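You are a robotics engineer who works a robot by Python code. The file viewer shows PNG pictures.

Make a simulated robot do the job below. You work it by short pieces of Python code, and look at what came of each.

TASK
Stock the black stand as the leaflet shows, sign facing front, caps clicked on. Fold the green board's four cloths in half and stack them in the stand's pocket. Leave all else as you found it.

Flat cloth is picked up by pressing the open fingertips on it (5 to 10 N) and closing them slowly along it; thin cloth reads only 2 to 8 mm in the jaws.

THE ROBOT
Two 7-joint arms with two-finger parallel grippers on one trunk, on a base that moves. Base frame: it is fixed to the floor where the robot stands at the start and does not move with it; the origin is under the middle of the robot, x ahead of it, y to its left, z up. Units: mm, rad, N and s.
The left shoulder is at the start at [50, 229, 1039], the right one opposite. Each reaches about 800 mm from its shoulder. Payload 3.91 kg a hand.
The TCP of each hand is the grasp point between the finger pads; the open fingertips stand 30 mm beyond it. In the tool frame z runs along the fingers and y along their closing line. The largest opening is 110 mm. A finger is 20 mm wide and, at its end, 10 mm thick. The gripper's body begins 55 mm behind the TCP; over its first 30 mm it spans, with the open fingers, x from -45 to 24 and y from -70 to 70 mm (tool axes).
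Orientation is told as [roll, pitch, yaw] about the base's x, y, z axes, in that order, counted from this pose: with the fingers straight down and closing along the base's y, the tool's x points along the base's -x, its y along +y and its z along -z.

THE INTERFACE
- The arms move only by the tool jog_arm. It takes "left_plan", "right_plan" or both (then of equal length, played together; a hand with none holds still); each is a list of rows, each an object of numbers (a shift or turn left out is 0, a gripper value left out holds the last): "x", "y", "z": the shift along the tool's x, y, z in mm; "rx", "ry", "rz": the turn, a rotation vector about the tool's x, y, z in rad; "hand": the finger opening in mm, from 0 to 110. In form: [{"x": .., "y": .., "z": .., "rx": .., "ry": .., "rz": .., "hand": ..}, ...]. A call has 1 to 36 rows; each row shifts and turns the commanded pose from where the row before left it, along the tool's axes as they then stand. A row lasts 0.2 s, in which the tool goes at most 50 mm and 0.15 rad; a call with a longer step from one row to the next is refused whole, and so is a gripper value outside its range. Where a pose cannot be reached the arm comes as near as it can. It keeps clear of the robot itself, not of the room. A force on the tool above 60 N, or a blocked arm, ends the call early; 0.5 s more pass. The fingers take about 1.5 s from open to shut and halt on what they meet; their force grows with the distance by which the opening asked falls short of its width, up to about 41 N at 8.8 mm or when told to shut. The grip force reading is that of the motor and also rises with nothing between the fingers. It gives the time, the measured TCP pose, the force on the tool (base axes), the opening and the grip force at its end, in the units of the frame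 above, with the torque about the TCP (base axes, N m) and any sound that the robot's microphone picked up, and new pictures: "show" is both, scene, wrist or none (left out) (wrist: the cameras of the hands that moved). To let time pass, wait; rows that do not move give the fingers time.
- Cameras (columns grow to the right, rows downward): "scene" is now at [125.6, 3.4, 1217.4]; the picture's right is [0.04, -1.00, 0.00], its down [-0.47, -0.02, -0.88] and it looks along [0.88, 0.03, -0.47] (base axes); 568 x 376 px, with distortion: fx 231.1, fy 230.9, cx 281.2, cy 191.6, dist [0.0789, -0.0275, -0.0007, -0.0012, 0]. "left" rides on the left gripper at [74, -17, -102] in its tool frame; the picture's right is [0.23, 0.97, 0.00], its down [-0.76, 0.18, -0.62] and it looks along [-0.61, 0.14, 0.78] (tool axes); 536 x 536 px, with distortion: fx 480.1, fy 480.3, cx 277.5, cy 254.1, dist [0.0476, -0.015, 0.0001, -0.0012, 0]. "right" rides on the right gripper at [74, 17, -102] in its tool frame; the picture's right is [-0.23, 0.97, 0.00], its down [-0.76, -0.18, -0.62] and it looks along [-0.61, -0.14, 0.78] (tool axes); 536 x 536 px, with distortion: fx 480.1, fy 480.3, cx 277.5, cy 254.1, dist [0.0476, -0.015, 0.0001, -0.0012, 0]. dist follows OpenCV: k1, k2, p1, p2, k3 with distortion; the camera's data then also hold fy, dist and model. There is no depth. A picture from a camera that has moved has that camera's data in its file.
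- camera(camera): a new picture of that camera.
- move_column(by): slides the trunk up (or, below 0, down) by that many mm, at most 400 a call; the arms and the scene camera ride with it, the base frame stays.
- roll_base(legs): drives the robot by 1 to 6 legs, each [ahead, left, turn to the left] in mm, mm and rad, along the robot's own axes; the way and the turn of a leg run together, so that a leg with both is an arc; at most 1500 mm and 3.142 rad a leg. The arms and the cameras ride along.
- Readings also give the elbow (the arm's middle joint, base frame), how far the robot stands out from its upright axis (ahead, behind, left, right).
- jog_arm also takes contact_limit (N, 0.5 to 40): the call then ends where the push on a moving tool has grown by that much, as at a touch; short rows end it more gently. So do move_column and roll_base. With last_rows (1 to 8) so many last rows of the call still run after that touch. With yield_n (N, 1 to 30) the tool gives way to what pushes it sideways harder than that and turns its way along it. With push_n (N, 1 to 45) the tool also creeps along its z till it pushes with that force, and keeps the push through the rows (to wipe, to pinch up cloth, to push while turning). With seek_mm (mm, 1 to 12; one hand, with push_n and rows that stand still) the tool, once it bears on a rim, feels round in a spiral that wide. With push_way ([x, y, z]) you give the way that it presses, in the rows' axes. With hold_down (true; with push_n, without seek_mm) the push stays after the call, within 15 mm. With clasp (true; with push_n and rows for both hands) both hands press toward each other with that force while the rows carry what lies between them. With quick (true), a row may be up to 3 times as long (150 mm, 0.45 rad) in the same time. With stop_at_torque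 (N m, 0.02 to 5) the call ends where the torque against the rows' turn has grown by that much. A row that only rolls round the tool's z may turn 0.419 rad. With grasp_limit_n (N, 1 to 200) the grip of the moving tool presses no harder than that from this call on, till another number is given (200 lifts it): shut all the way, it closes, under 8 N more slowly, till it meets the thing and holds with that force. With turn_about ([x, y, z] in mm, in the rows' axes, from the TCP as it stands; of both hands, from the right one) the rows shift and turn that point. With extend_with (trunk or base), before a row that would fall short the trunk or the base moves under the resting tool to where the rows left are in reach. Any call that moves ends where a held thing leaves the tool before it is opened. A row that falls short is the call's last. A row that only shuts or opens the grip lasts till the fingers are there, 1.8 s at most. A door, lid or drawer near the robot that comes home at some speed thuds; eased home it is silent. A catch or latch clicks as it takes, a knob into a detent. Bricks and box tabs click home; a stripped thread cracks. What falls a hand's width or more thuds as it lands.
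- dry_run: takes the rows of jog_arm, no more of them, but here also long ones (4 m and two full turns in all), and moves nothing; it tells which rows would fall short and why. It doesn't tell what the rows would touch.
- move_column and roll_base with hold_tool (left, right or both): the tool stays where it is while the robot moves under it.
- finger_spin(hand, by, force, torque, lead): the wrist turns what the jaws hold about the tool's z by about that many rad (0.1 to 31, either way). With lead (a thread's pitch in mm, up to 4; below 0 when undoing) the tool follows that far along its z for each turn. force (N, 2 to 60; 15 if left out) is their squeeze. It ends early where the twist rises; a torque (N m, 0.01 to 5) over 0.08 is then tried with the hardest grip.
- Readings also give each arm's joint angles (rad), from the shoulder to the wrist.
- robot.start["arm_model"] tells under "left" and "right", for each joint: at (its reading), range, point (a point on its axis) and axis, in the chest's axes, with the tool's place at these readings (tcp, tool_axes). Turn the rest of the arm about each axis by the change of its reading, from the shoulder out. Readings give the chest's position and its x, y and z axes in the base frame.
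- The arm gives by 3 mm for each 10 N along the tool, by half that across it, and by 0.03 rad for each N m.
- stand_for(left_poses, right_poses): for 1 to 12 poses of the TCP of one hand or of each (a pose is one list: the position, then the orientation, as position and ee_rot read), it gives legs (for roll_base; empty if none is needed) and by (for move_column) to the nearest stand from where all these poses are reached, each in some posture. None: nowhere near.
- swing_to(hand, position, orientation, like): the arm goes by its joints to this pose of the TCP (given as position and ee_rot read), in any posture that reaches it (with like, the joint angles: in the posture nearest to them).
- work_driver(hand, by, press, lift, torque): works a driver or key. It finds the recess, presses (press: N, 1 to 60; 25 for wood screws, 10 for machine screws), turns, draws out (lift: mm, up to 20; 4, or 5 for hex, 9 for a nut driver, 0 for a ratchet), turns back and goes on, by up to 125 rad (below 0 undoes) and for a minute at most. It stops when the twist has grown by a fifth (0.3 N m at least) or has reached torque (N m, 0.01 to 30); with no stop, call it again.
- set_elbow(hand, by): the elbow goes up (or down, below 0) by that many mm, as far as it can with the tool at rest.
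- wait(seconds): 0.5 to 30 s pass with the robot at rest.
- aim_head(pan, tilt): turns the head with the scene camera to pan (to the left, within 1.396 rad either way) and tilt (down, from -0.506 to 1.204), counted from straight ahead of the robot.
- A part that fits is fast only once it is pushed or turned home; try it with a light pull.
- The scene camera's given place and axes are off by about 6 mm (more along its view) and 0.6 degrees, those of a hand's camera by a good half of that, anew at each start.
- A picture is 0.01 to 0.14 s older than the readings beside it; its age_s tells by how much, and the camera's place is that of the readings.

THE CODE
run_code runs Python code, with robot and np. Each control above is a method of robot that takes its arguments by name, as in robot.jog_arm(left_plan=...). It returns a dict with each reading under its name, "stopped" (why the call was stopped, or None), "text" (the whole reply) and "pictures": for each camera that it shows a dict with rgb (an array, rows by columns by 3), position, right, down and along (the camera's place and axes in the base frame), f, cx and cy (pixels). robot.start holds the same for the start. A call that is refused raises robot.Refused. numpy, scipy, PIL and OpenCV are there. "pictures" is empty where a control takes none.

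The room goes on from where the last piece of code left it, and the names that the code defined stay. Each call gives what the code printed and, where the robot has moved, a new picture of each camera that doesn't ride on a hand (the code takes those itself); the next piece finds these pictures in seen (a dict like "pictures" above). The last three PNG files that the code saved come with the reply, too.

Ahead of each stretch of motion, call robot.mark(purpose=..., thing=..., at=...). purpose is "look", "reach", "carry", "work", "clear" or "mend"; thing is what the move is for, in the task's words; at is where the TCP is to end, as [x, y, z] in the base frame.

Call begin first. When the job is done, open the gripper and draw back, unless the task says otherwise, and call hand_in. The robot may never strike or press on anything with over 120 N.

Request:
begin()

```text
The code runs in /workdir/runs/start0.
time: 0.0
left_position: [412.2, 68.0, 1109.4]
left_ee_rot: [0.002, 0.007, 0.007]
left_contact_force: [0.0, 0.0, 0.0]
left_wrist_torque: [0.0, 0.0, 0.0]
left_opening: 109.9
left_gripper_force: 0.0
left_joint angles: [1.988, 0.358, -1.283, 1.492, 1.972, -2.012, 1.292]
left_elbow: [319.0, 320.1, 1164.9]
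right_position: [333.3, -247.2, 1084.2]
right_ee_rot: [0.005, 0.005, 0.0]
right_contact_force: [0.0, 0.0, 0.0]
right_wrist_torque: [0.0, 0.0, 0.0]
right_opening: 109.9
right_gripper_force: 0.0
right_joint angles: [-0.188, 2.335, 0.684, 1.974, 2.417, -1.581, 0.756]
right_elbow: [106.9, -444.0, 1256.1]
trunk travel left (down, up): [-259.0, 244.0]
robot x, y, heading: [-0.1, -0.0, -0.003]
stands out: [460.0, 300.0, 390.0, 520.0]
chest position: [-0.1, -0.2, 1039.2]
chest axes: [[1.0, 0.0, 0.0], [0.0, 1.0, 0.0], [0.0, 0.0, 1.0]]
head pan, tilt: [0.035, 0.49]
at 0 s; pictures: scene
```

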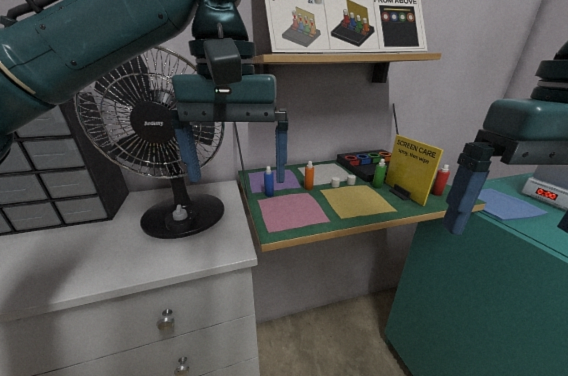

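```python
import numpy as np, cv2, json
from PIL import Image
print(robot.start.keys())
for k,v in robot.start.items():
    if k not in ('pictures','text'): print(k, v)
def save(p,name,scale=2,crop=None):
    im=p['rgb']
    if crop is not None:
        x0,y0,x1,y1=crop; im=im[y0:y1,x0:x1]
    im=cv2.resize(im,None,fx=scale,fy=scale,interpolation=cv2.INTER_CUBIC)
    Image.fromarray(im).save(name)
r=robot.camera(camera='scene'); ps=r['pictures']['scene']
print({k:v for k,v in ps.items() if k!='rgb'})
save(ps,'s.png',3)
pl=robot.camera(camera='left')['pictures']['left']; save(pl,'l.png',1.5)
pr=robot.camera(camera='right')['pictures']['right']; save(pr,'r.png',1.5)
print({k:v for k,v in pl.items() if k!='rgb'})
```

```text
dict_keys(['stopped', 'text', 'time', 'left_position', 'left_ee_rot', 'left_contact_force', 'left_wrist_torque', 'left_opening', 'left_gripper_force', 'left_joint angles', 'left_elbow', 'right_position', 'right_ee_rot', 'right_contact_force', 'right_wrist_torque', 'right_opening', 'right_gripper_force', 'right_joint angles', 'right_elbow', 'trunk travel left (down, up)', 'robot x, y, heading', 'stands out', 'chest position', 'chest axes', 'head pan, tilt', 'pictures', 'arm_model'])
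stopped None
time 0.0
left_position [412.2, 68.0, 1109.4]
left_ee_rot [0.002, 0.007, 0.007]
left_contact_force [0.0, 0.0, 0.0]
left_wrist_torque [0.0, 0.0, 0.0]
left_opening 109.9
left_gripper_force 0.0
left_joint angles [1.988, 0.358, -1.283, 1.492, 1.972, -2.012, 1.292]
left_elbow [319.0, 320.1, 1164.9]
right_position [333.3, -247.2, 1084.2]
right_ee_rot [0.005, 0.005, 0.0]
right_contact_force [0.0, 0.0, 0.0]
right_wrist_torque [0.0, 0.0, 0.0]
right_opening 109.9
right_gripper_force 0.0
right_joint angles [-0.188, 2.335, 0.684, 1.974, 2.417, -1.581, 0.756]
right_elbow [106.9, -444.0, 1256.1]
trunk travel left (down, up) [-259.0, 244.0]
robot x, y, heading [-0.1, -0.0, -0.003]
stands out [460.0, 300.0, 390.0, 520.0]
chest position [-0.1, -0.2, 1039.2]
chest axes [[1.0, 0.0, 0.0], [0.0, 1.0, 0.0], [0.0, 0.0, 1.0]]
head pan, tilt [0.035, 0.49]
arm_model {'left': {'at': [1.98828, 0.35762, -1.28264, 1.49173, 1.97135, -2.01271, 1.29067], 'range': [[-1.15192, 2.96706], [-0.40143, 2.56563], [-2.56563, 2.56563], [0.03491, 2.51327], [-2.86234, 2.86234], [-2.00713, 2.00713], [-3.00197, 3.00197]], 'point': [[50.0, 164.6, 0.0], [50.0, 229.0, 0.0], [129.6, 261.6, 35.3], [319.3, 319.6, 125.6], [360.9, 244.7, 173.3], [413.6, 67.7, 260.0], [413.3, 67.8, 205.0]], 'axis': [[0.0, -1.0, 0.0], [-0.4054, 0.0, 0.9141], [-0.8563, -0.3501, -0.3797], [0.4796, -0.2662, -0.8361], [-0.2586, 0.8677, -0.4246], [-0.9591, -0.2828, 0.0063], [0.007, -0.0016, 1.0]], 'slides': [False, False, False, False, False, False, False], 'tcp': [412.3, 68.0, 70.0], 'tool_axes': [[-1.0, -0.0066, 0.007], [-0.0066, 1.0, 0.0016], [-0.007, 0.0016, -1.0]]}, 'right': {'at': [-0.18919, 2.33595, 0.68382, 1.97432, 2.41763, -1.58214, 0.75485], 'range': [[-1.15192, 2.96706], [-0.40143, 2.56563], [-2.56563, 2.56563], [0.03491, 2.51327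], [-2.86234, 2.86234], [-2.00713, 2.00713], [-3.00197, 3.00197]], 'point': [[50.0, -164.6, 0.0], [50.0, -229.0, 0.0], [62.1, -296.1, 63.3], [107.3, -443.8, 216.9], [186.3, -387.8, 232.8], [334.8, -248.0, 234.9], [334.4, -247.7, 179.9]], 'axis': [[0.0, -1.0, 0.0], [-0.9821, 0.0, 0.1881], [0.1303, -0.7212, 0.6803], [-0.5152, 0.537, 0.668], [0.7279, 0.6856, 0.0103], [0.6857, -0.7279, -0.0076], [-0.0059, 0.0049, -1.0]], 'slides': [False, False, False, False, False, False, False], 'tcp': [333.6, -247.1, 44.9], 'tool_axes': [[-1.0, -0.0007, 0.0059], [-0.0006, 1.0, 0.0049], [-0.0059, 0.0049, -1.0]]}}
{'position': array([ 125.6,    3.4, 1217.4]), 'right': array([ 0.0355, -0.9994,  0.    ]), 'down': array([-0.4708, -0.0167, -0.8821]), 'along': array([ 0.8815,  0.0313, -0.4711]), 'f': 231.1, 'cx': 281.2, 'cy': 191.6, 'fy': 230.9, 'dist': array([ 0.0789, -0.0275, -0.0007, -0.0012,  0.    ]), 'model': 'radial', 'age_s': 0.024}
{'position': array([ 339. ,   51.8, 1211.4]), 'right': array([-0.2325,  0.9726,  0.0036]), 'down': array([0.7652, 0.1807, 0.6179]), 'along': array([ 0.6003,  0.1464, -0.7862]), 'f': 480.1, 'cx': 277.5, 'cy': 254.1, 'fy': 480.3, 'dist': array([ 0.0476, -0.015 ,  0.0001, -0.0012,  0.    ]), 'model': 'radial', 'age_s': 0.04}
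at 0 s; pictures: s.png, l.png, r.png
```

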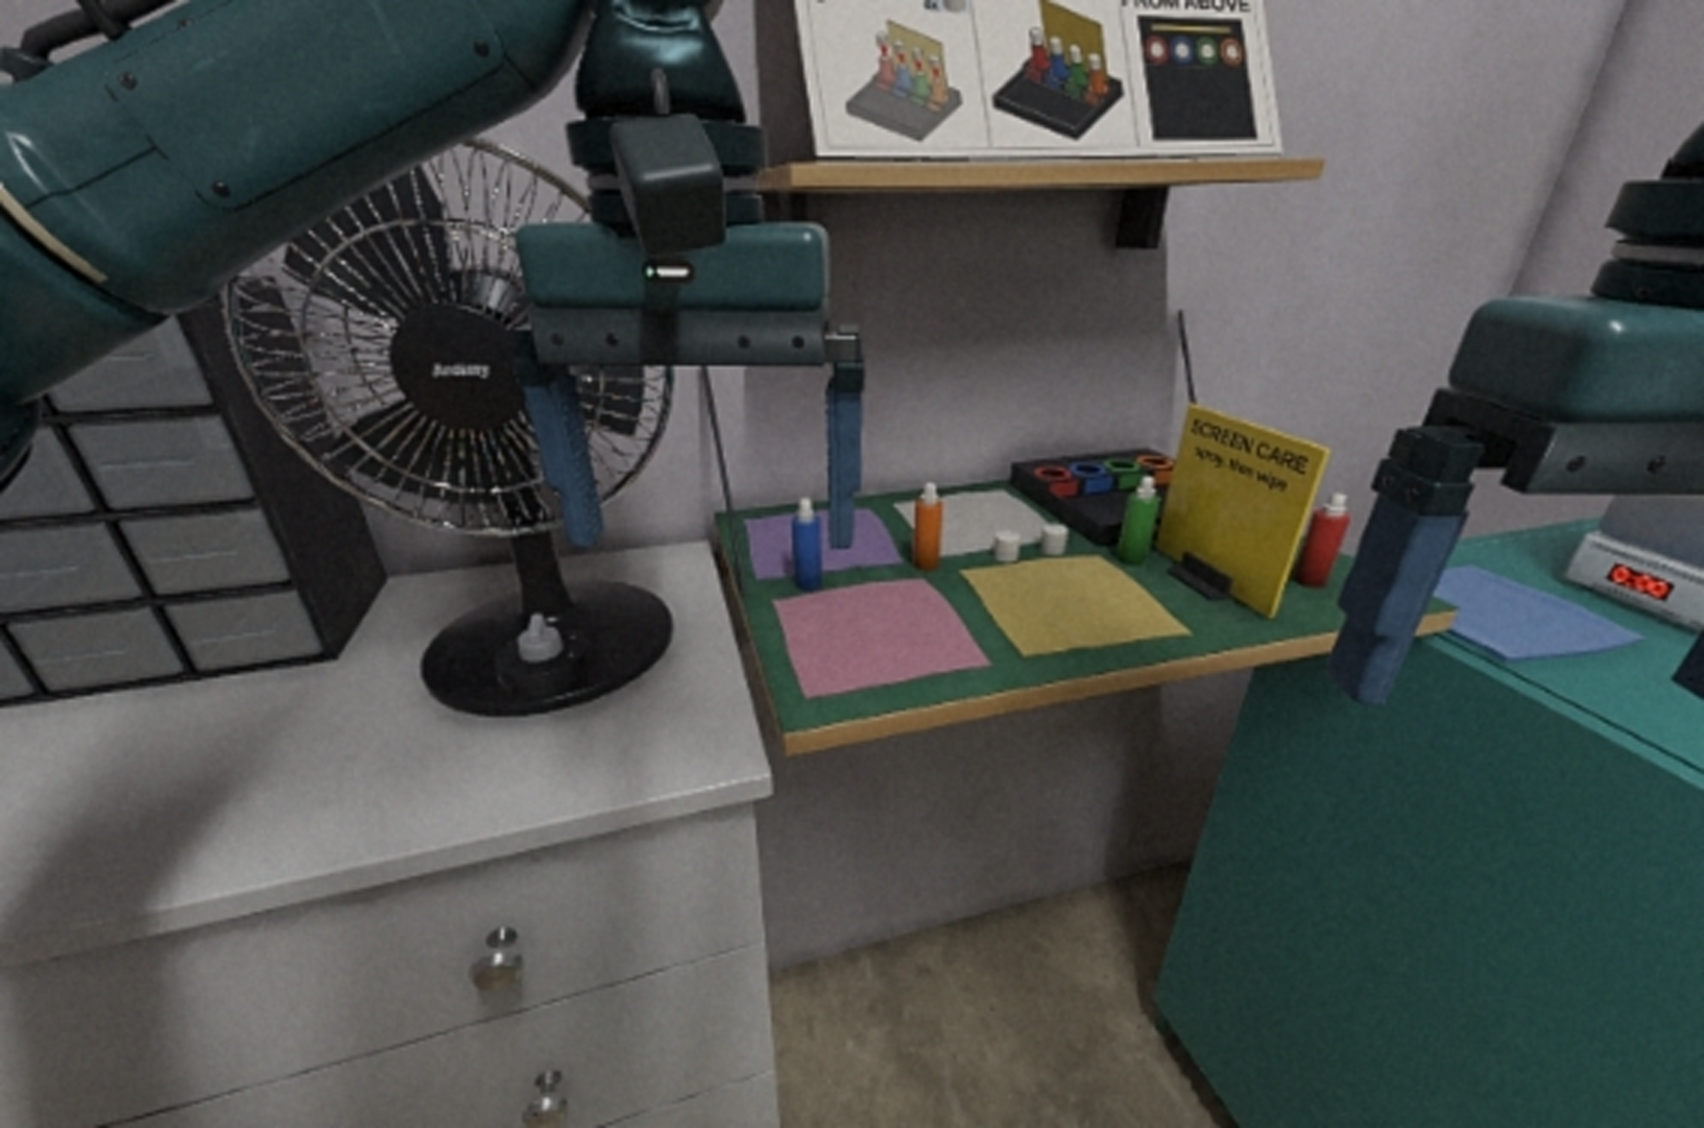

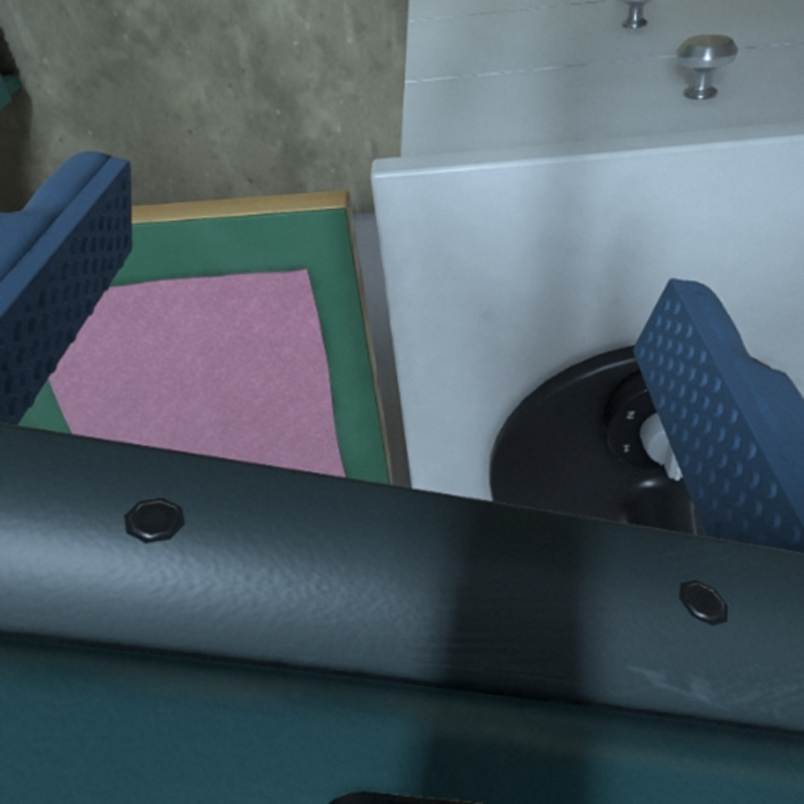

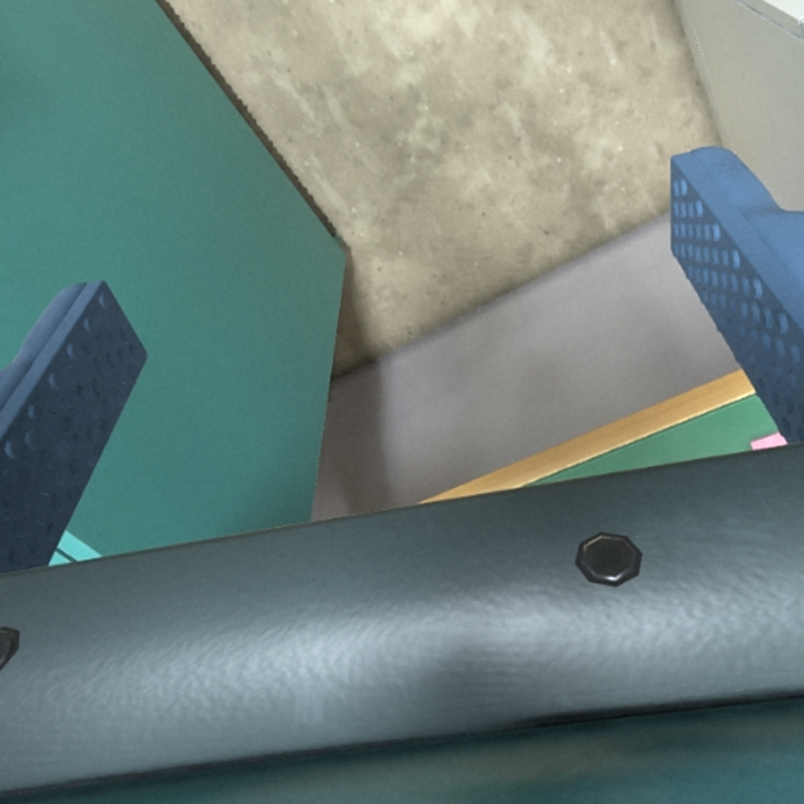

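```python
robot.mark(purpose='look',thing='leaflet',at=[333,-247,1084])
r=robot.aim_head(pan=-0.25,tilt=0.05)
ps2=r['pictures']['scene']
print({k:v for k,v in ps2.items() if k!='rgb'})
save(ps2,'s.png',3)
```

```text
{'position': array([ 123.2,  -24.1, 1260.7]), 'right': array([-0.248 , -0.9688,  0.    ]), 'down': array([-0.0496,  0.0127, -0.9987]), 'along': array([ 0.9675, -0.2477, -0.0512]), 'f': 231.1, 'cx': 281.2, 'cy': 191.6, 'fy': 230.9, 'dist': array([ 0.0789, -0.0275, -0.0007, -0.0012,  0.    ]), 'model': 'radial', 'age_s': 0.051}
at 1 s; pictures: scene, s.png
```

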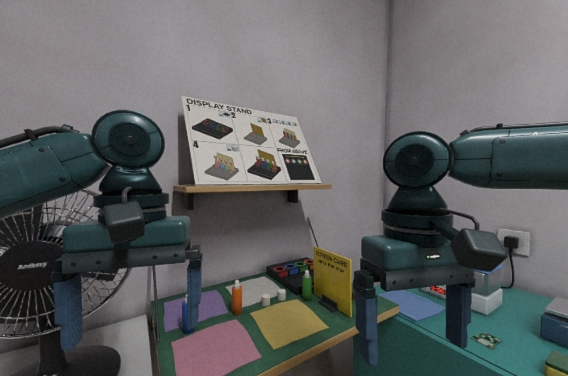

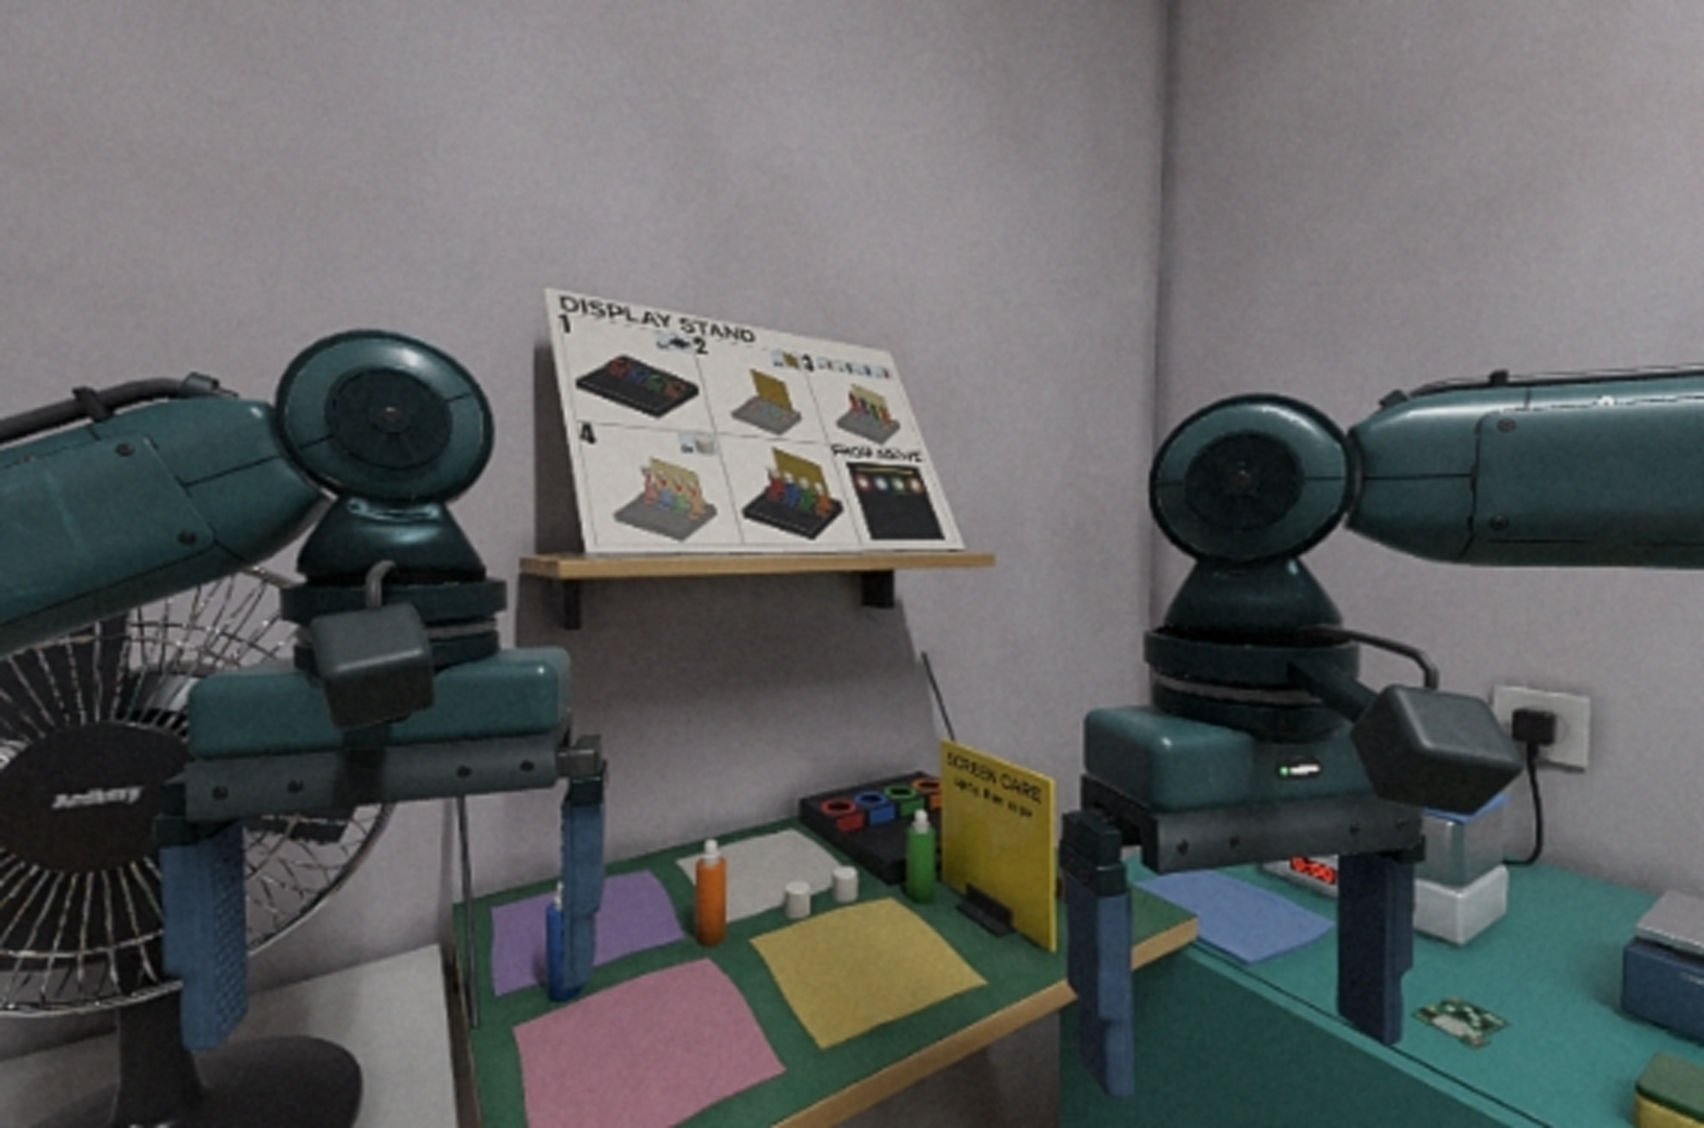

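```python
def grab(cam,n=6):
    ps=[robot.camera(camera=cam)['pictures'][cam] for _ in range(n)]
    p=dict(ps[-1]); p['rgb']=np.clip(np.mean([q['rgb'].astype(float) for q in ps],0)+.5,0,255).astype(np.uint8)
    return p
ps2=grab('scene',10)
save(ps2,'s.png',9,(170,85,340,195))
save(ps2,'s2.png',6,(140,230,420,376))
```

```text
at 1 s; pictures: s.png, s2.png
```

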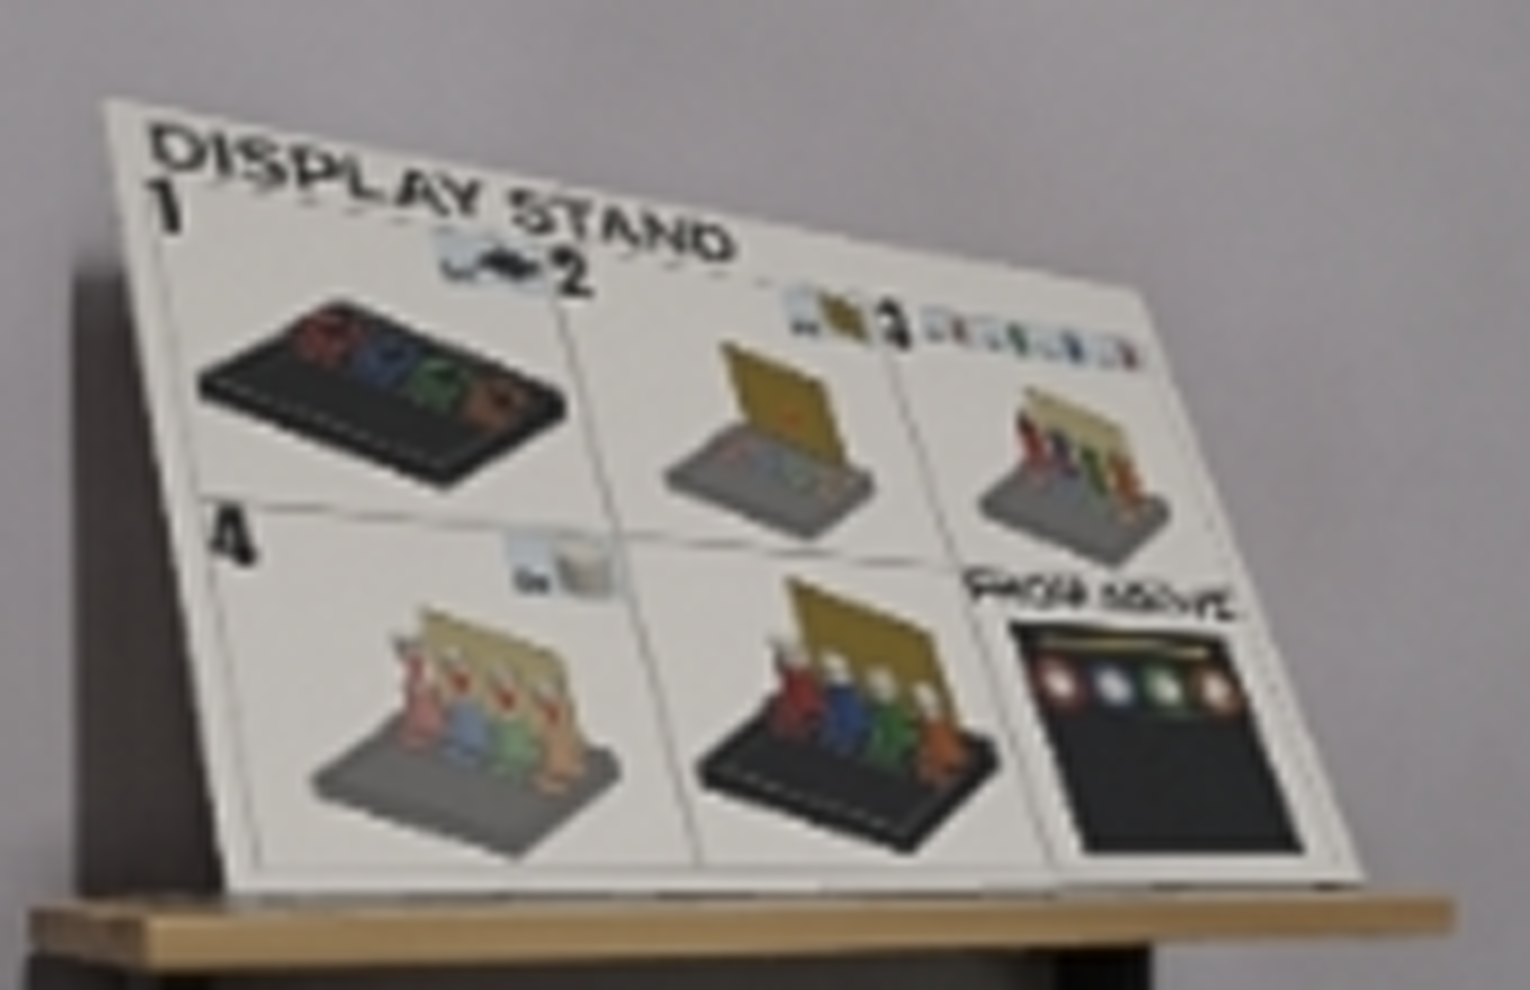

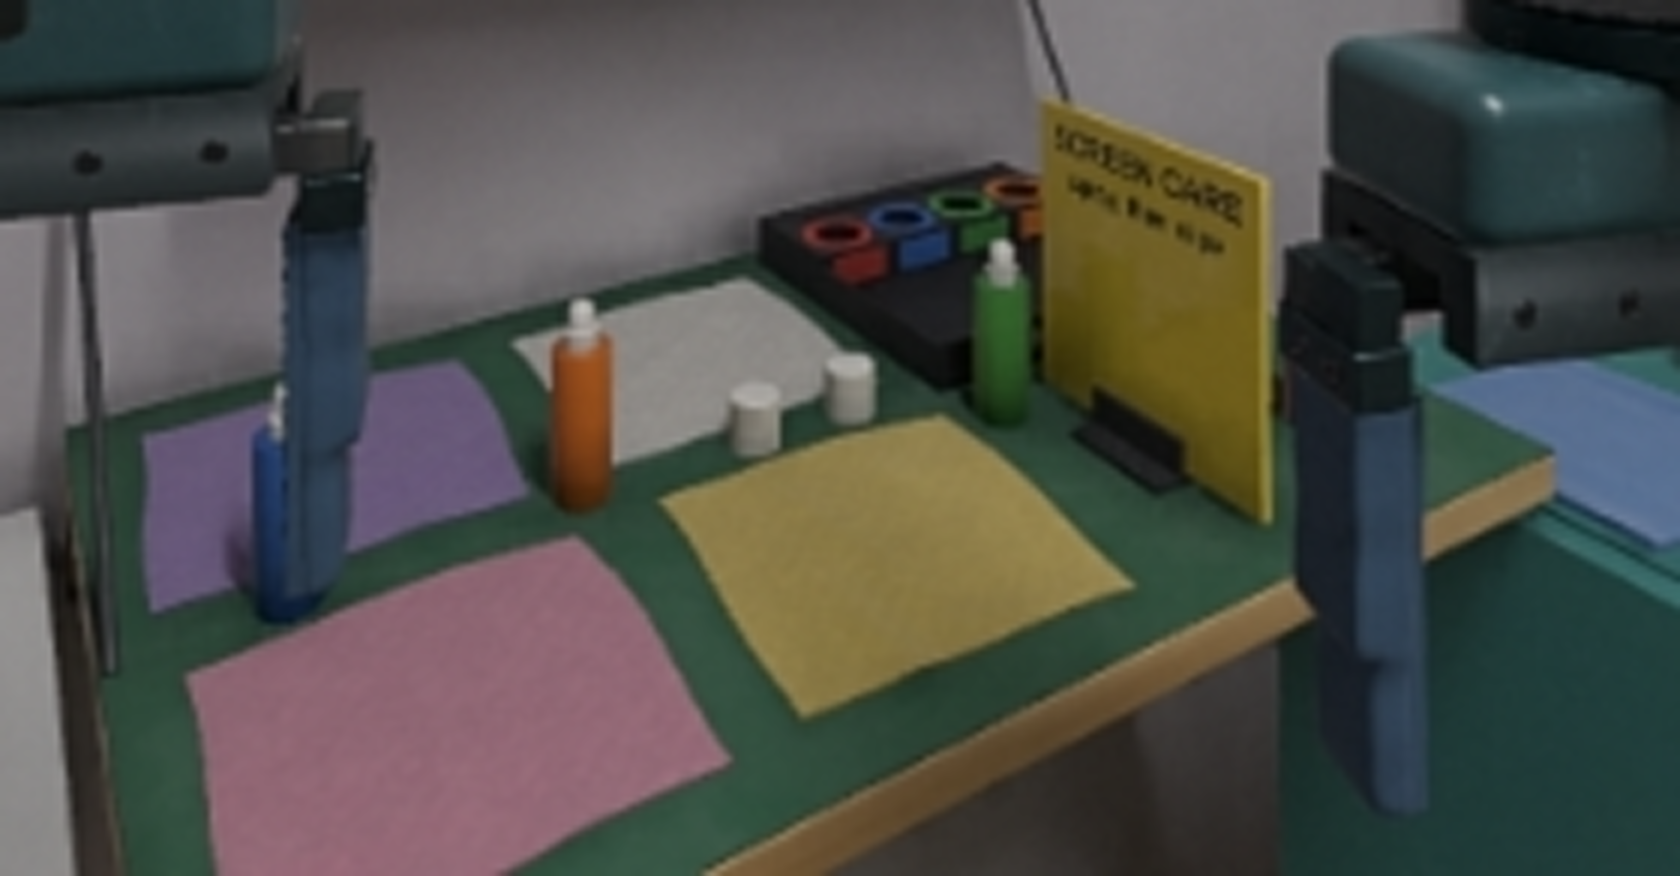

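```python
from scipy.spatial.transform import Rotation as Rot
def Kof(p): return np.array([[p['f'],0,p['cx']],[0,p.get('fy',p['f']),p['cy']],[0,0,1.]])
def Rof(p): return np.array([p['right'],p['down'],p['along']],float)
def ray(p,u,v):
    x=cv2.undistortPoints(np.array([[[u,v]]],float),Kof(p),np.array(p['dist'],float))[0,0]
    d=Rof(p).T@np.array([x[0],x[1],1.]); return np.array(p['position'],float),d/np.linalg.norm(d)
def proj(p,X):
    X=np.atleast_2d(np.array(X,float)); Xc=(X-np.array(p['position']))@Rof(p).T
    uv,_=cv2.projectPoints(Xc.reshape(-1,1,3),np.zeros(3),np.zeros(3),Kof(p),np.array(p['dist'],float))
    return uv.reshape(-1,2)
def onz(p,u,v,z):
    o,d=ray(p,u,v); return o+d*(z-o[2])/d[2]
def tri(*obs):
    A=np.zeros((3,3));b=np.zeros(3);rs=[]
    for p,u,v in obs:
        o,d=ray(p,u,v);M=np.eye(3)-np.outer(d,d);A+=M;b+=M@o;rs.append((o,M))
    X=np.linalg.solve(A,b);return X,[round(float(np.linalg.norm(M@(X-o))),1) for o,M in rs]
np.set_printoptions(precision=1,suppress=True)
print('board FL top',tri((ps,785/3,737/3),(pl,347/1.5,206/1.5)))
print('pink FL',tri((ps,806/3,697/3),(pl,307/1.5,270/1.5)))
print('pink FR',tri((ps,990/3,664/3),(ps2,140+732/6,230+765/6)))
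print('dresser corner',tri((ps,770/3,772/3),(pl,373/1.5,174/1.5)))
print('pink FL r',tri((ps,806/3,697/3),(pr,780/1.5,433/1.5)))
```

```text
board FL top (array([483.1,  55.1, 902.8]), [0.1, 0.1])
pink FL (array([514.6,  42.9, 911.9]), [0.8, 0.8])
pink FR (array([ 665.5, -115.3,  836. ]), [0.8, 0.8])
dresser corner (array([475.1,  64.8, 879.3]), [0.4, 0.4])
pink FL r (array([974.4,  84.2, 525.6]), [20.9, 20.9])
at 1 s; pictures: none, as the robot has not moved
```

```python
pr=grab('right'); pl=grab('left')
save(pr,'r.png',6,(440,230,536,320))
print('pink FR',tri((ps,990/3,664/3),(pr,752/1.5,441/1.5)))
for z in (880,900):
    print(z)
    for n,(u,v) in dict(FL=(785,737),FR=(1456,611),BL=(716,513),pinkFL=(806,697),pinkFR=(990,664),pinkBL=(774,601),pinkBR=(922,578),yFL=(1024,656),yFR=(1191,634),yBL=(961,570),yBR=(1100,556),standFL=(1108,545),signF=(1272,617),signB=(1157,548),red=(1312,583),blue=(808,586),orange=(927,567),green=(1133,560)).items():
        print(n,onz(ps,u/3,v/3,z))
```

```text
pink FR (array([ 592.6, -102. ,  879.2]), [7.7, 7.7])
880
FL [508.9  58.9 880. ]
FR [ 706.3 -532.1  880. ]
BL [913.3 189.  880. ]
pinkFL [554.8  47.8 880. ]
pinkFR [ 604.1 -101.2  880. ]
pinkBL [700.9  90.9 880. ]
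pinkBR [752.8 -54.6 880. ]
yFL [ 616.9 -131.4  880. ]
yFR [ 657.2 -283.   880. ]
yBL [771.9 -96.4 880. ]
yBR [ 809.6 -248.9  880. ]
standFL [ 837.5 -265.5  880. ]
signF [ 689.1 -365.9  880. ]
signB [ 831.3 -315.8  880. ]
red [ 755.7 -435.6  880. ]
blue [731.8  60.6 880. ]
orange [777.5 -61.5 880. ]
green [ 801.1 -280.6  880. ]
900
FL [486.2  55.7 900. ]
FR [ 671.9 -500.4  900. ]
BL [866.6 178.  900. ]
pinkFL [529.3  45.1 900. ]
pinkFR [575.7 -95.  900. ]
pinkBL [666.8  85.7 900. ]
pinkBR [715.6 -51.2 900. ]
yFL [ 587.8 -123.4  900. ]
yFR [ 625.7 -266.   900. ]
yBL [733.6 -90.5 900. ]
yBR [ 769.1 -233.9  900. ]
standFL [ 795.3 -249.5  900. ]
signF [ 655.7 -344.   900. ]
signB [ 789.5 -296.9  900. ]
red [ 718.4 -409.6  900. ]
blue [695.9  57.2 900. ]
orange [738.9 -57.6 900. ]
green [ 761.  -263.7  900. ]
at 1 s; pictures: r.png
```

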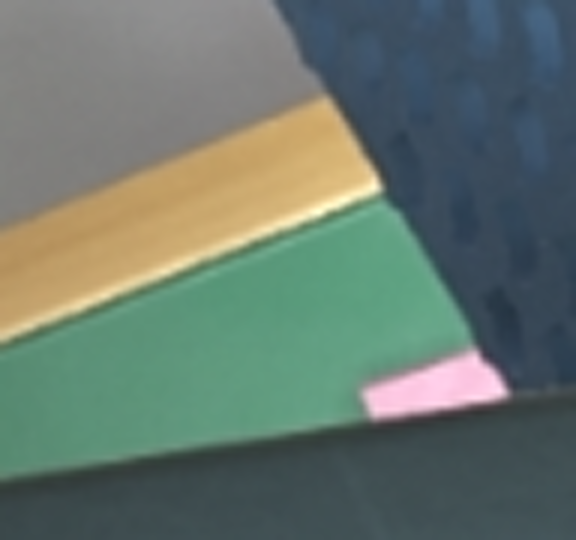

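```python
print('teal floor corner',onz(ps,1158/3,1003/3,0),onz(ps,1240/3,1126/3,0), onz(pr,345/1.5,250/1.5,0),onz(pr,160/1.5,2/1.5,0))
print('wall floor',onz(ps,772/3,972/3,0),onz(ps,1190/3,862/3,0),onz(pr,330/1.5,378/1.5,0),onz(pr,668/1.5,213/1.5,0))
for z in (800,850,880):
    print('teal top edge',z,onz(ps,1425/3,650/3,z),onz(ps,1700/3,810/3,z),onz(pr,50/1.5,550/1.5,z))
print('dresser top',onz(ps,770/3,772/3,880),onz(ps,2/3,945/3,880),onz(ps,708/3,541/3,880))
print('shelf', tri((ps,790/3,165/3),(ps2,557/3,561/3)),tri((ps,1323/3,160/3),(ps2,994/3,556/3)))
print(tri((ps,1272/3,617/3),(ps2,140+1268/6,230+524/6)),tri((ps,1024/3,656/3),(ps2,140+805/6,230+718/6)))
```

```text
teal floor corner [ 875.3 -505.9    0. ] [ 703.4 -560.     0. ] [ 840.8 -496.3    0. ] [ 394.9 -642.8    0. ]
wall floor [899.  157.8   0. ] [1167.1 -677.1    0. ] [1118. -612.    0.] [903.2  78.6   0. ]
teal top edge 800 [ 762.9 -573.   800. ] [ 551.1 -630.1  800. ] [ 657.4 -630.6  800. ]
teal top edge 850 [ 686.6 -504.   850. ] [ 500.1 -554.2  850. ] [ 605.9 -578.9  850. ]
teal top edge 880 [ 640.8 -462.5  880. ] [ 469.5 -508.7  880. ] [ 575.  -547.9  880. ]
dresser top [474.3  65.1 880. ] [347.2 432.8 880. ] [832.7 182.1 880. ]
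shelf (array([ 828.1,   73.5, 1240.2]), [0.8, 0.8]) (array([ 934.9, -427.6, 1240.3]), [2.3, 2.3])
(array([ 716.8, -384.9,  862.8]), [0.8, 0.8]) (array([ 686.4, -150.4,  832.3]), [0.1, 0.1])
at 1 s; pictures: none, as the robot has not moved
```

```python
robot.mark(purpose='reach',thing='green board',at=[655,-459,1084])
r=robot.roll_base(legs=[[210,-363,0.31]])
print(r['text'])
r=robot.aim_head(pan=-0.15,tilt=0.62)
ps3=grab('scene',10); save(ps3,'s.png',3)
print({k:v for k,v in ps3.items() if k!='rgb'})
pl3=grab('left');pr3=grab('right');save(pl3,'l.png',1.5);save(pr3,'r.png',1.5)
```

```text
time: 5.0
left_position: [630.8, -133.0, 1109.4]
left_ee_rot: [0.002, 0.007, 0.313]
left_contact_force: [0.0, -0.3, 0.1]
left_wrist_torque: [0.03, 0.01, 0.0]
left_opening: 109.9
left_gripper_force: 0.1
left_joint angles: [1.988, 0.358, -1.283, 1.492, 1.972, -2.012, 1.29]
left_elbow: [465.9, 78.9, 1165.0]
right_position: [650.5, -457.0, 1084.2]
right_ee_rot: [0.005, 0.005, 0.307]
right_contact_force: [0.0, -0.1, -0.3]
right_wrist_torque: [-0.01, 0.0, -0.01]
right_opening: 109.9
right_gripper_force: 0.0
right_joint angles: [-0.19, 2.335, 0.684, 1.974, 2.417, -1.583, 0.754]
right_elbow: [494.1, -711.8, 1256.0]
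trunk travel left (down, up): [-259.0, 244.0]
robot x, y, heading: [260.3, -319.9, 0.303]
stands out: [460.0, 300.0, 380.0, 520.0]
chest position: [258.1, -321.9, 1039.2]
chest axes: [[0.9536, 0.3011, 0.0002], [-0.3011, 0.9536, 0.0003], [-0.0001, -0.0004, 1.0]]
head pan, tilt: [-0.251, 0.051]
{'position': array([ 377.9, -298.3, 1205.2]), 'right': array([ 0.2, -1. ,  0. ]), 'down': array([-0.6, -0.1, -0.8]), 'along': array([ 0.8,  0.1, -0.6]), 'f': 231.1, 'cx': 281.2, 'cy': 191.6, 'fy': 230.9, 'dist': array([ 0.1, -0. , -0. , -0. ,  0. ]), 'model': 'radial', 'age_s': 0.053}
at 6 s; pictures: scene, s.png, l.png, r.png
```

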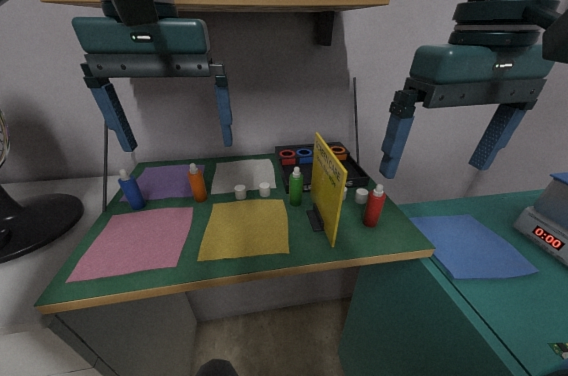

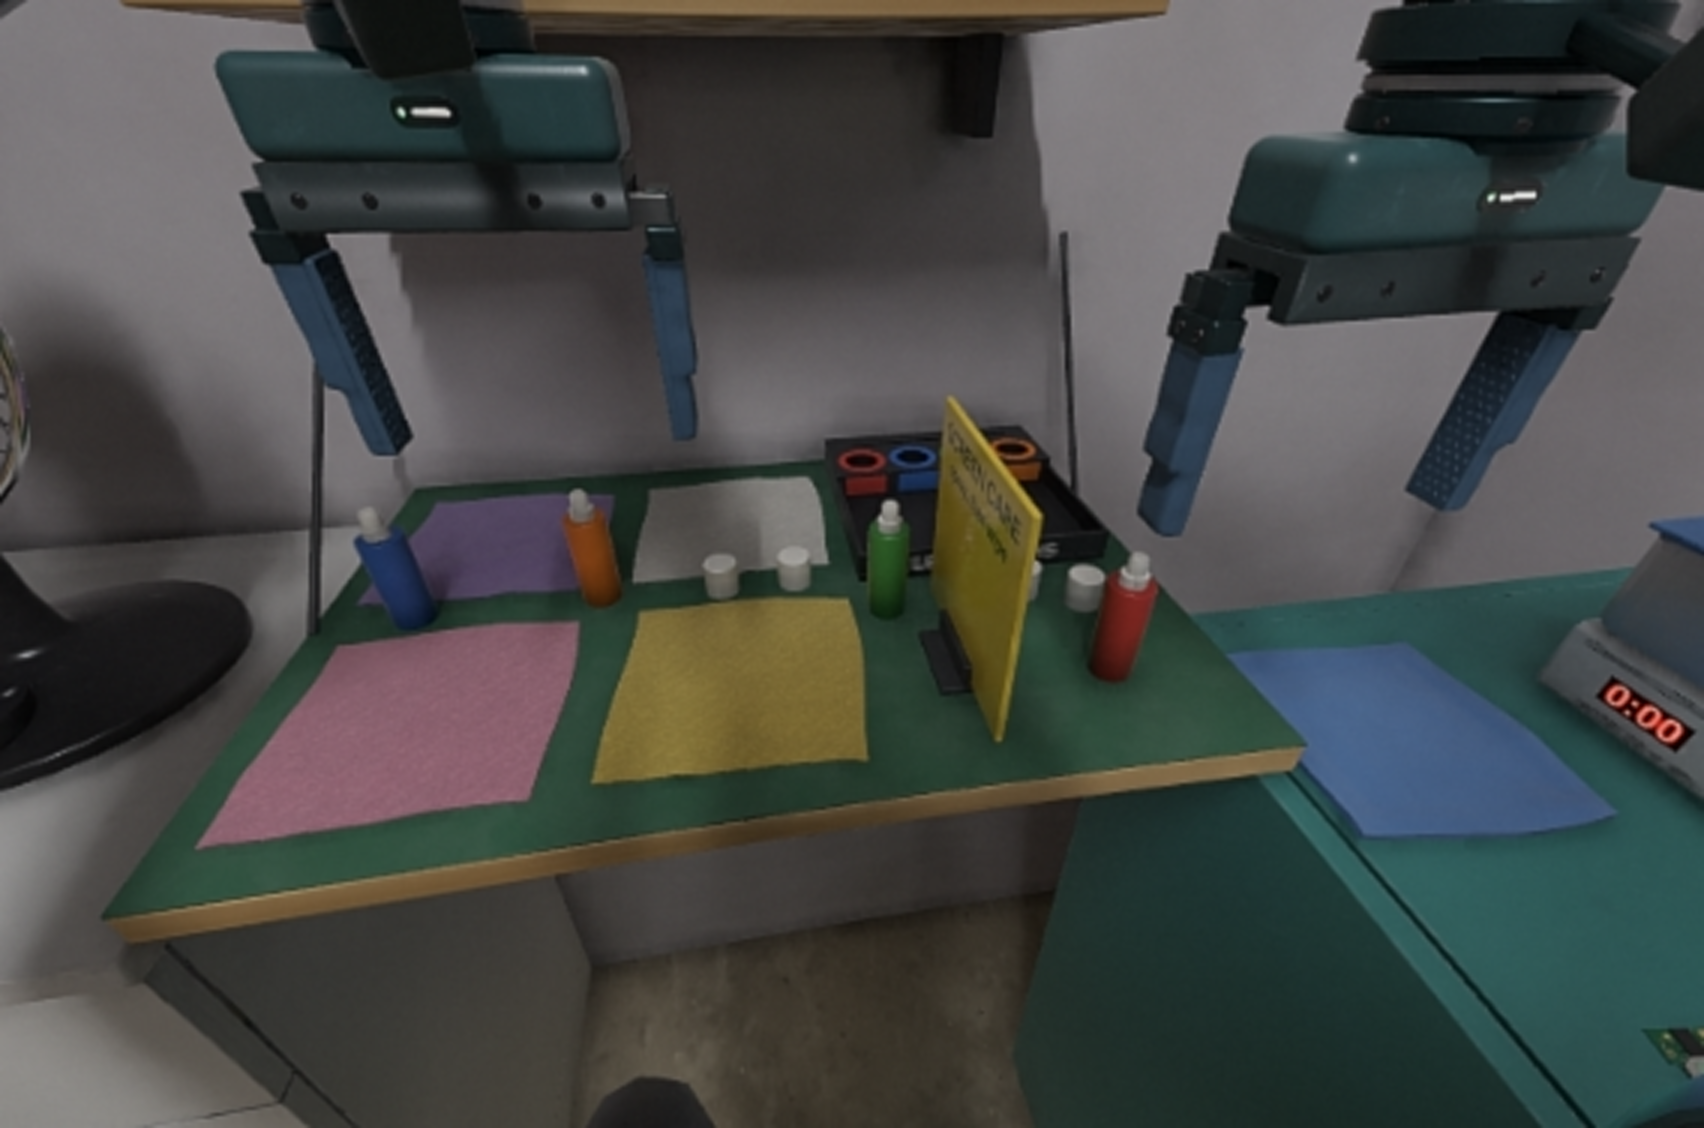

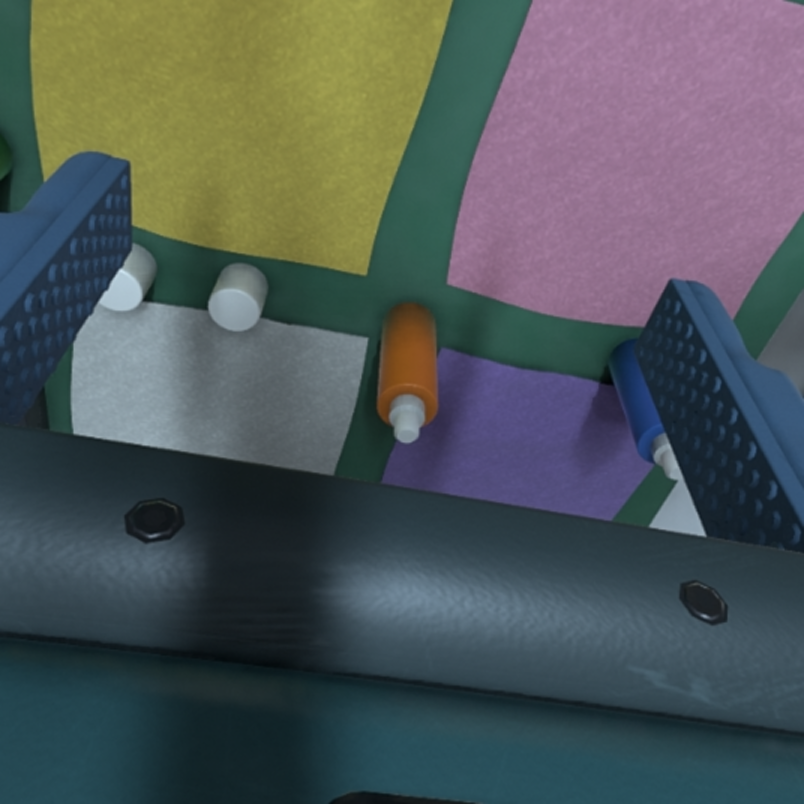

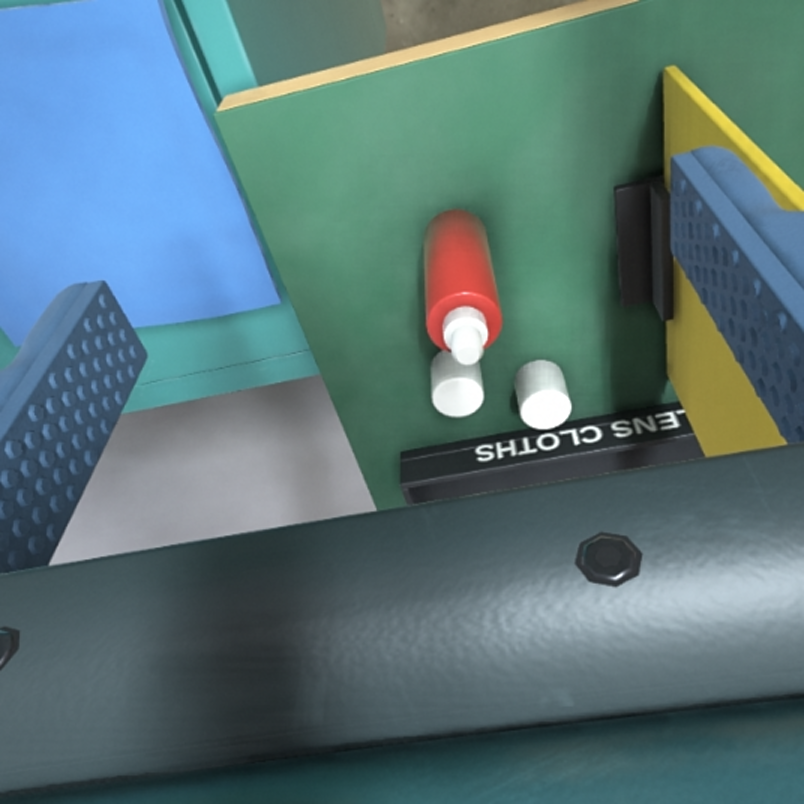

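```python
TH=0.303
RW=Rot.from_euler('z',TH).as_matrix()   # W -> base
def toW(X): return np.array(X,float)@RW
def toB(X): return np.array(X,float)@RW.T
def pW(p):
    q=dict(p)
    for k in ('position','right','down','along'): q[k]=toW(p[k])
    return q
def px(u,v,s,o=(0,0)): return ((u+.5)/s-.5+o[0],(v+.5)/s-.5+o[1])
S1,S2,S3,L1,R1,L3,R3=[pW(p) for p in (ps,ps2,ps3,pl,pr,pl3,pr3)]
def T(*a): return tri(*[(p,)+px(u,v,s) for p,u,v,s in a])
print('yBL',T((S3,638,612,3),(L3,366,274,1.5)),T((S1,961,570,3),(L3,366,274,1.5)),T((S1,961,570,3),(S3,638,612,3)))
print('pBR',T((S3,580,622,3),(L3,447,284,1.5)),T((S1,922,578,3),(L3,447,284,1.5)))
print('wFL',T((S3,633,581,3),(L3,367,338,1.5)))
print('pFL',T((S3,195,848,3),(S1,806,697,3)),T((S3,195,848,3),(L1,307,270,1.5)))
print('bFR',T((S3,1305,746,3),(R3,217,110,1.5)),T((S1,1456,611,3),(R3,217,110,1.5)))
print('signFbot',T((S3,1000,741,3),(R3,668,68,1.5)),T((S3,1000,741,3),(S1,1272,617,3)))
print('signFtop',T((S3,1037,517,3),(S1,1329,447,3)),'signBtop',T((S3,950,398,3),(S1,1191,404,3)))
print('standFRtop',T((S3,1107,530,3),(R3,401,484,1.5)))
print('standBLtop',T((S3,825,439,3),(S1,1011,463,3)))
print('red ring',T((S3,862,461,3),(S1,1053,473,3)),'blue ring',T((S3,912,457,3),(S1,1089,469,3)),'or ring',T((S3,1012,449,3),(S1,1156,462,3)))
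print('shelf FR bottom',T((S3,1166,13,3),(S1,1321,178,3)))
print('red top',T((S3,1140,556,3),(R3,467,352,1.5)),'orange top',T((S3,578,494,3),(L3,407,432,1.5)))
print('cap',T((S3,1086,574,3),(R3,457,397,1.5)),T((S3,720,562,3),(L3,236,310,1.5)))
print('robot',toW([260.3,-319.9,0]))
save(ps3,'s.png',10,(265,120,400,250))
```

```text
yBL (array([ 664.3, -312.6,  907. ]), [0.2, 0.2]) (array([ 673.1, -308.7,  898.1]), [4.6, 4.6]) (array([ 681.2, -308.6,  895.4]), [1.1, 1.1])
pBR (array([ 662.3, -273.6,  904.2]), [0.7, 0.7]) (array([ 670.9, -267.3,  895.6]), [5.0, 5.0])
wFL (array([ 700.3, -305.5,  908. ]), [0.3, 0.3])
pFL (array([ 527.7, -116.3,  892.6]), [1.1, 1.1]) (array([ 519.8, -118.9,  893. ]), [5.0, 5.0])
bFR (array([ 494.3, -703.6,  891.8]), [12.3, 12.3]) (array([ 496.1, -707. ,  888.2]), [11.8, 11.8])
signFbot (array([ 517.5, -530. ,  893.7]), [10.2, 10.2]) (array([ 523.3, -523.3,  900.6]), [0.5, 0.5])
signFtop (array([ 521.3, -519.3, 1049.9]), [1.4, 1.4]) signBtop (array([ 671.3, -522. , 1046.3]), [1.1, 1.1])
standFRtop (array([ 714.8, -685.6,  898.5]), [10.4, 10.4])
standBLtop (array([ 898.2, -470.8,  920.6]), [0.4, 0.4])
red ring (array([ 840.9, -497.6,  923.5]), [0.9, 0.9]) blue ring (array([ 835.6, -542.9,  926.3]), [0.5, 0.5]) or ring (array([ 837.5, -638.1,  925.8]), [0.0, 0.0])
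shelf FR bottom (array([ 705.1, -625.9, 1225.4]), [1.1, 1.1])
red top (array([ 578.2, -625.1,  970.1]), [10.4, 10.4]) orange top (array([ 688.5, -286.6,  987.3]), [0.3, 0.3])
cap (array([ 655.2, -640.8,  901.4]), [10.3, 10.3]) (array([ 685.1, -369.3,  928.4]), [0.7, 0.7])
robot [ 153. -383.    0.]
at 6 s; pictures: s.png
```

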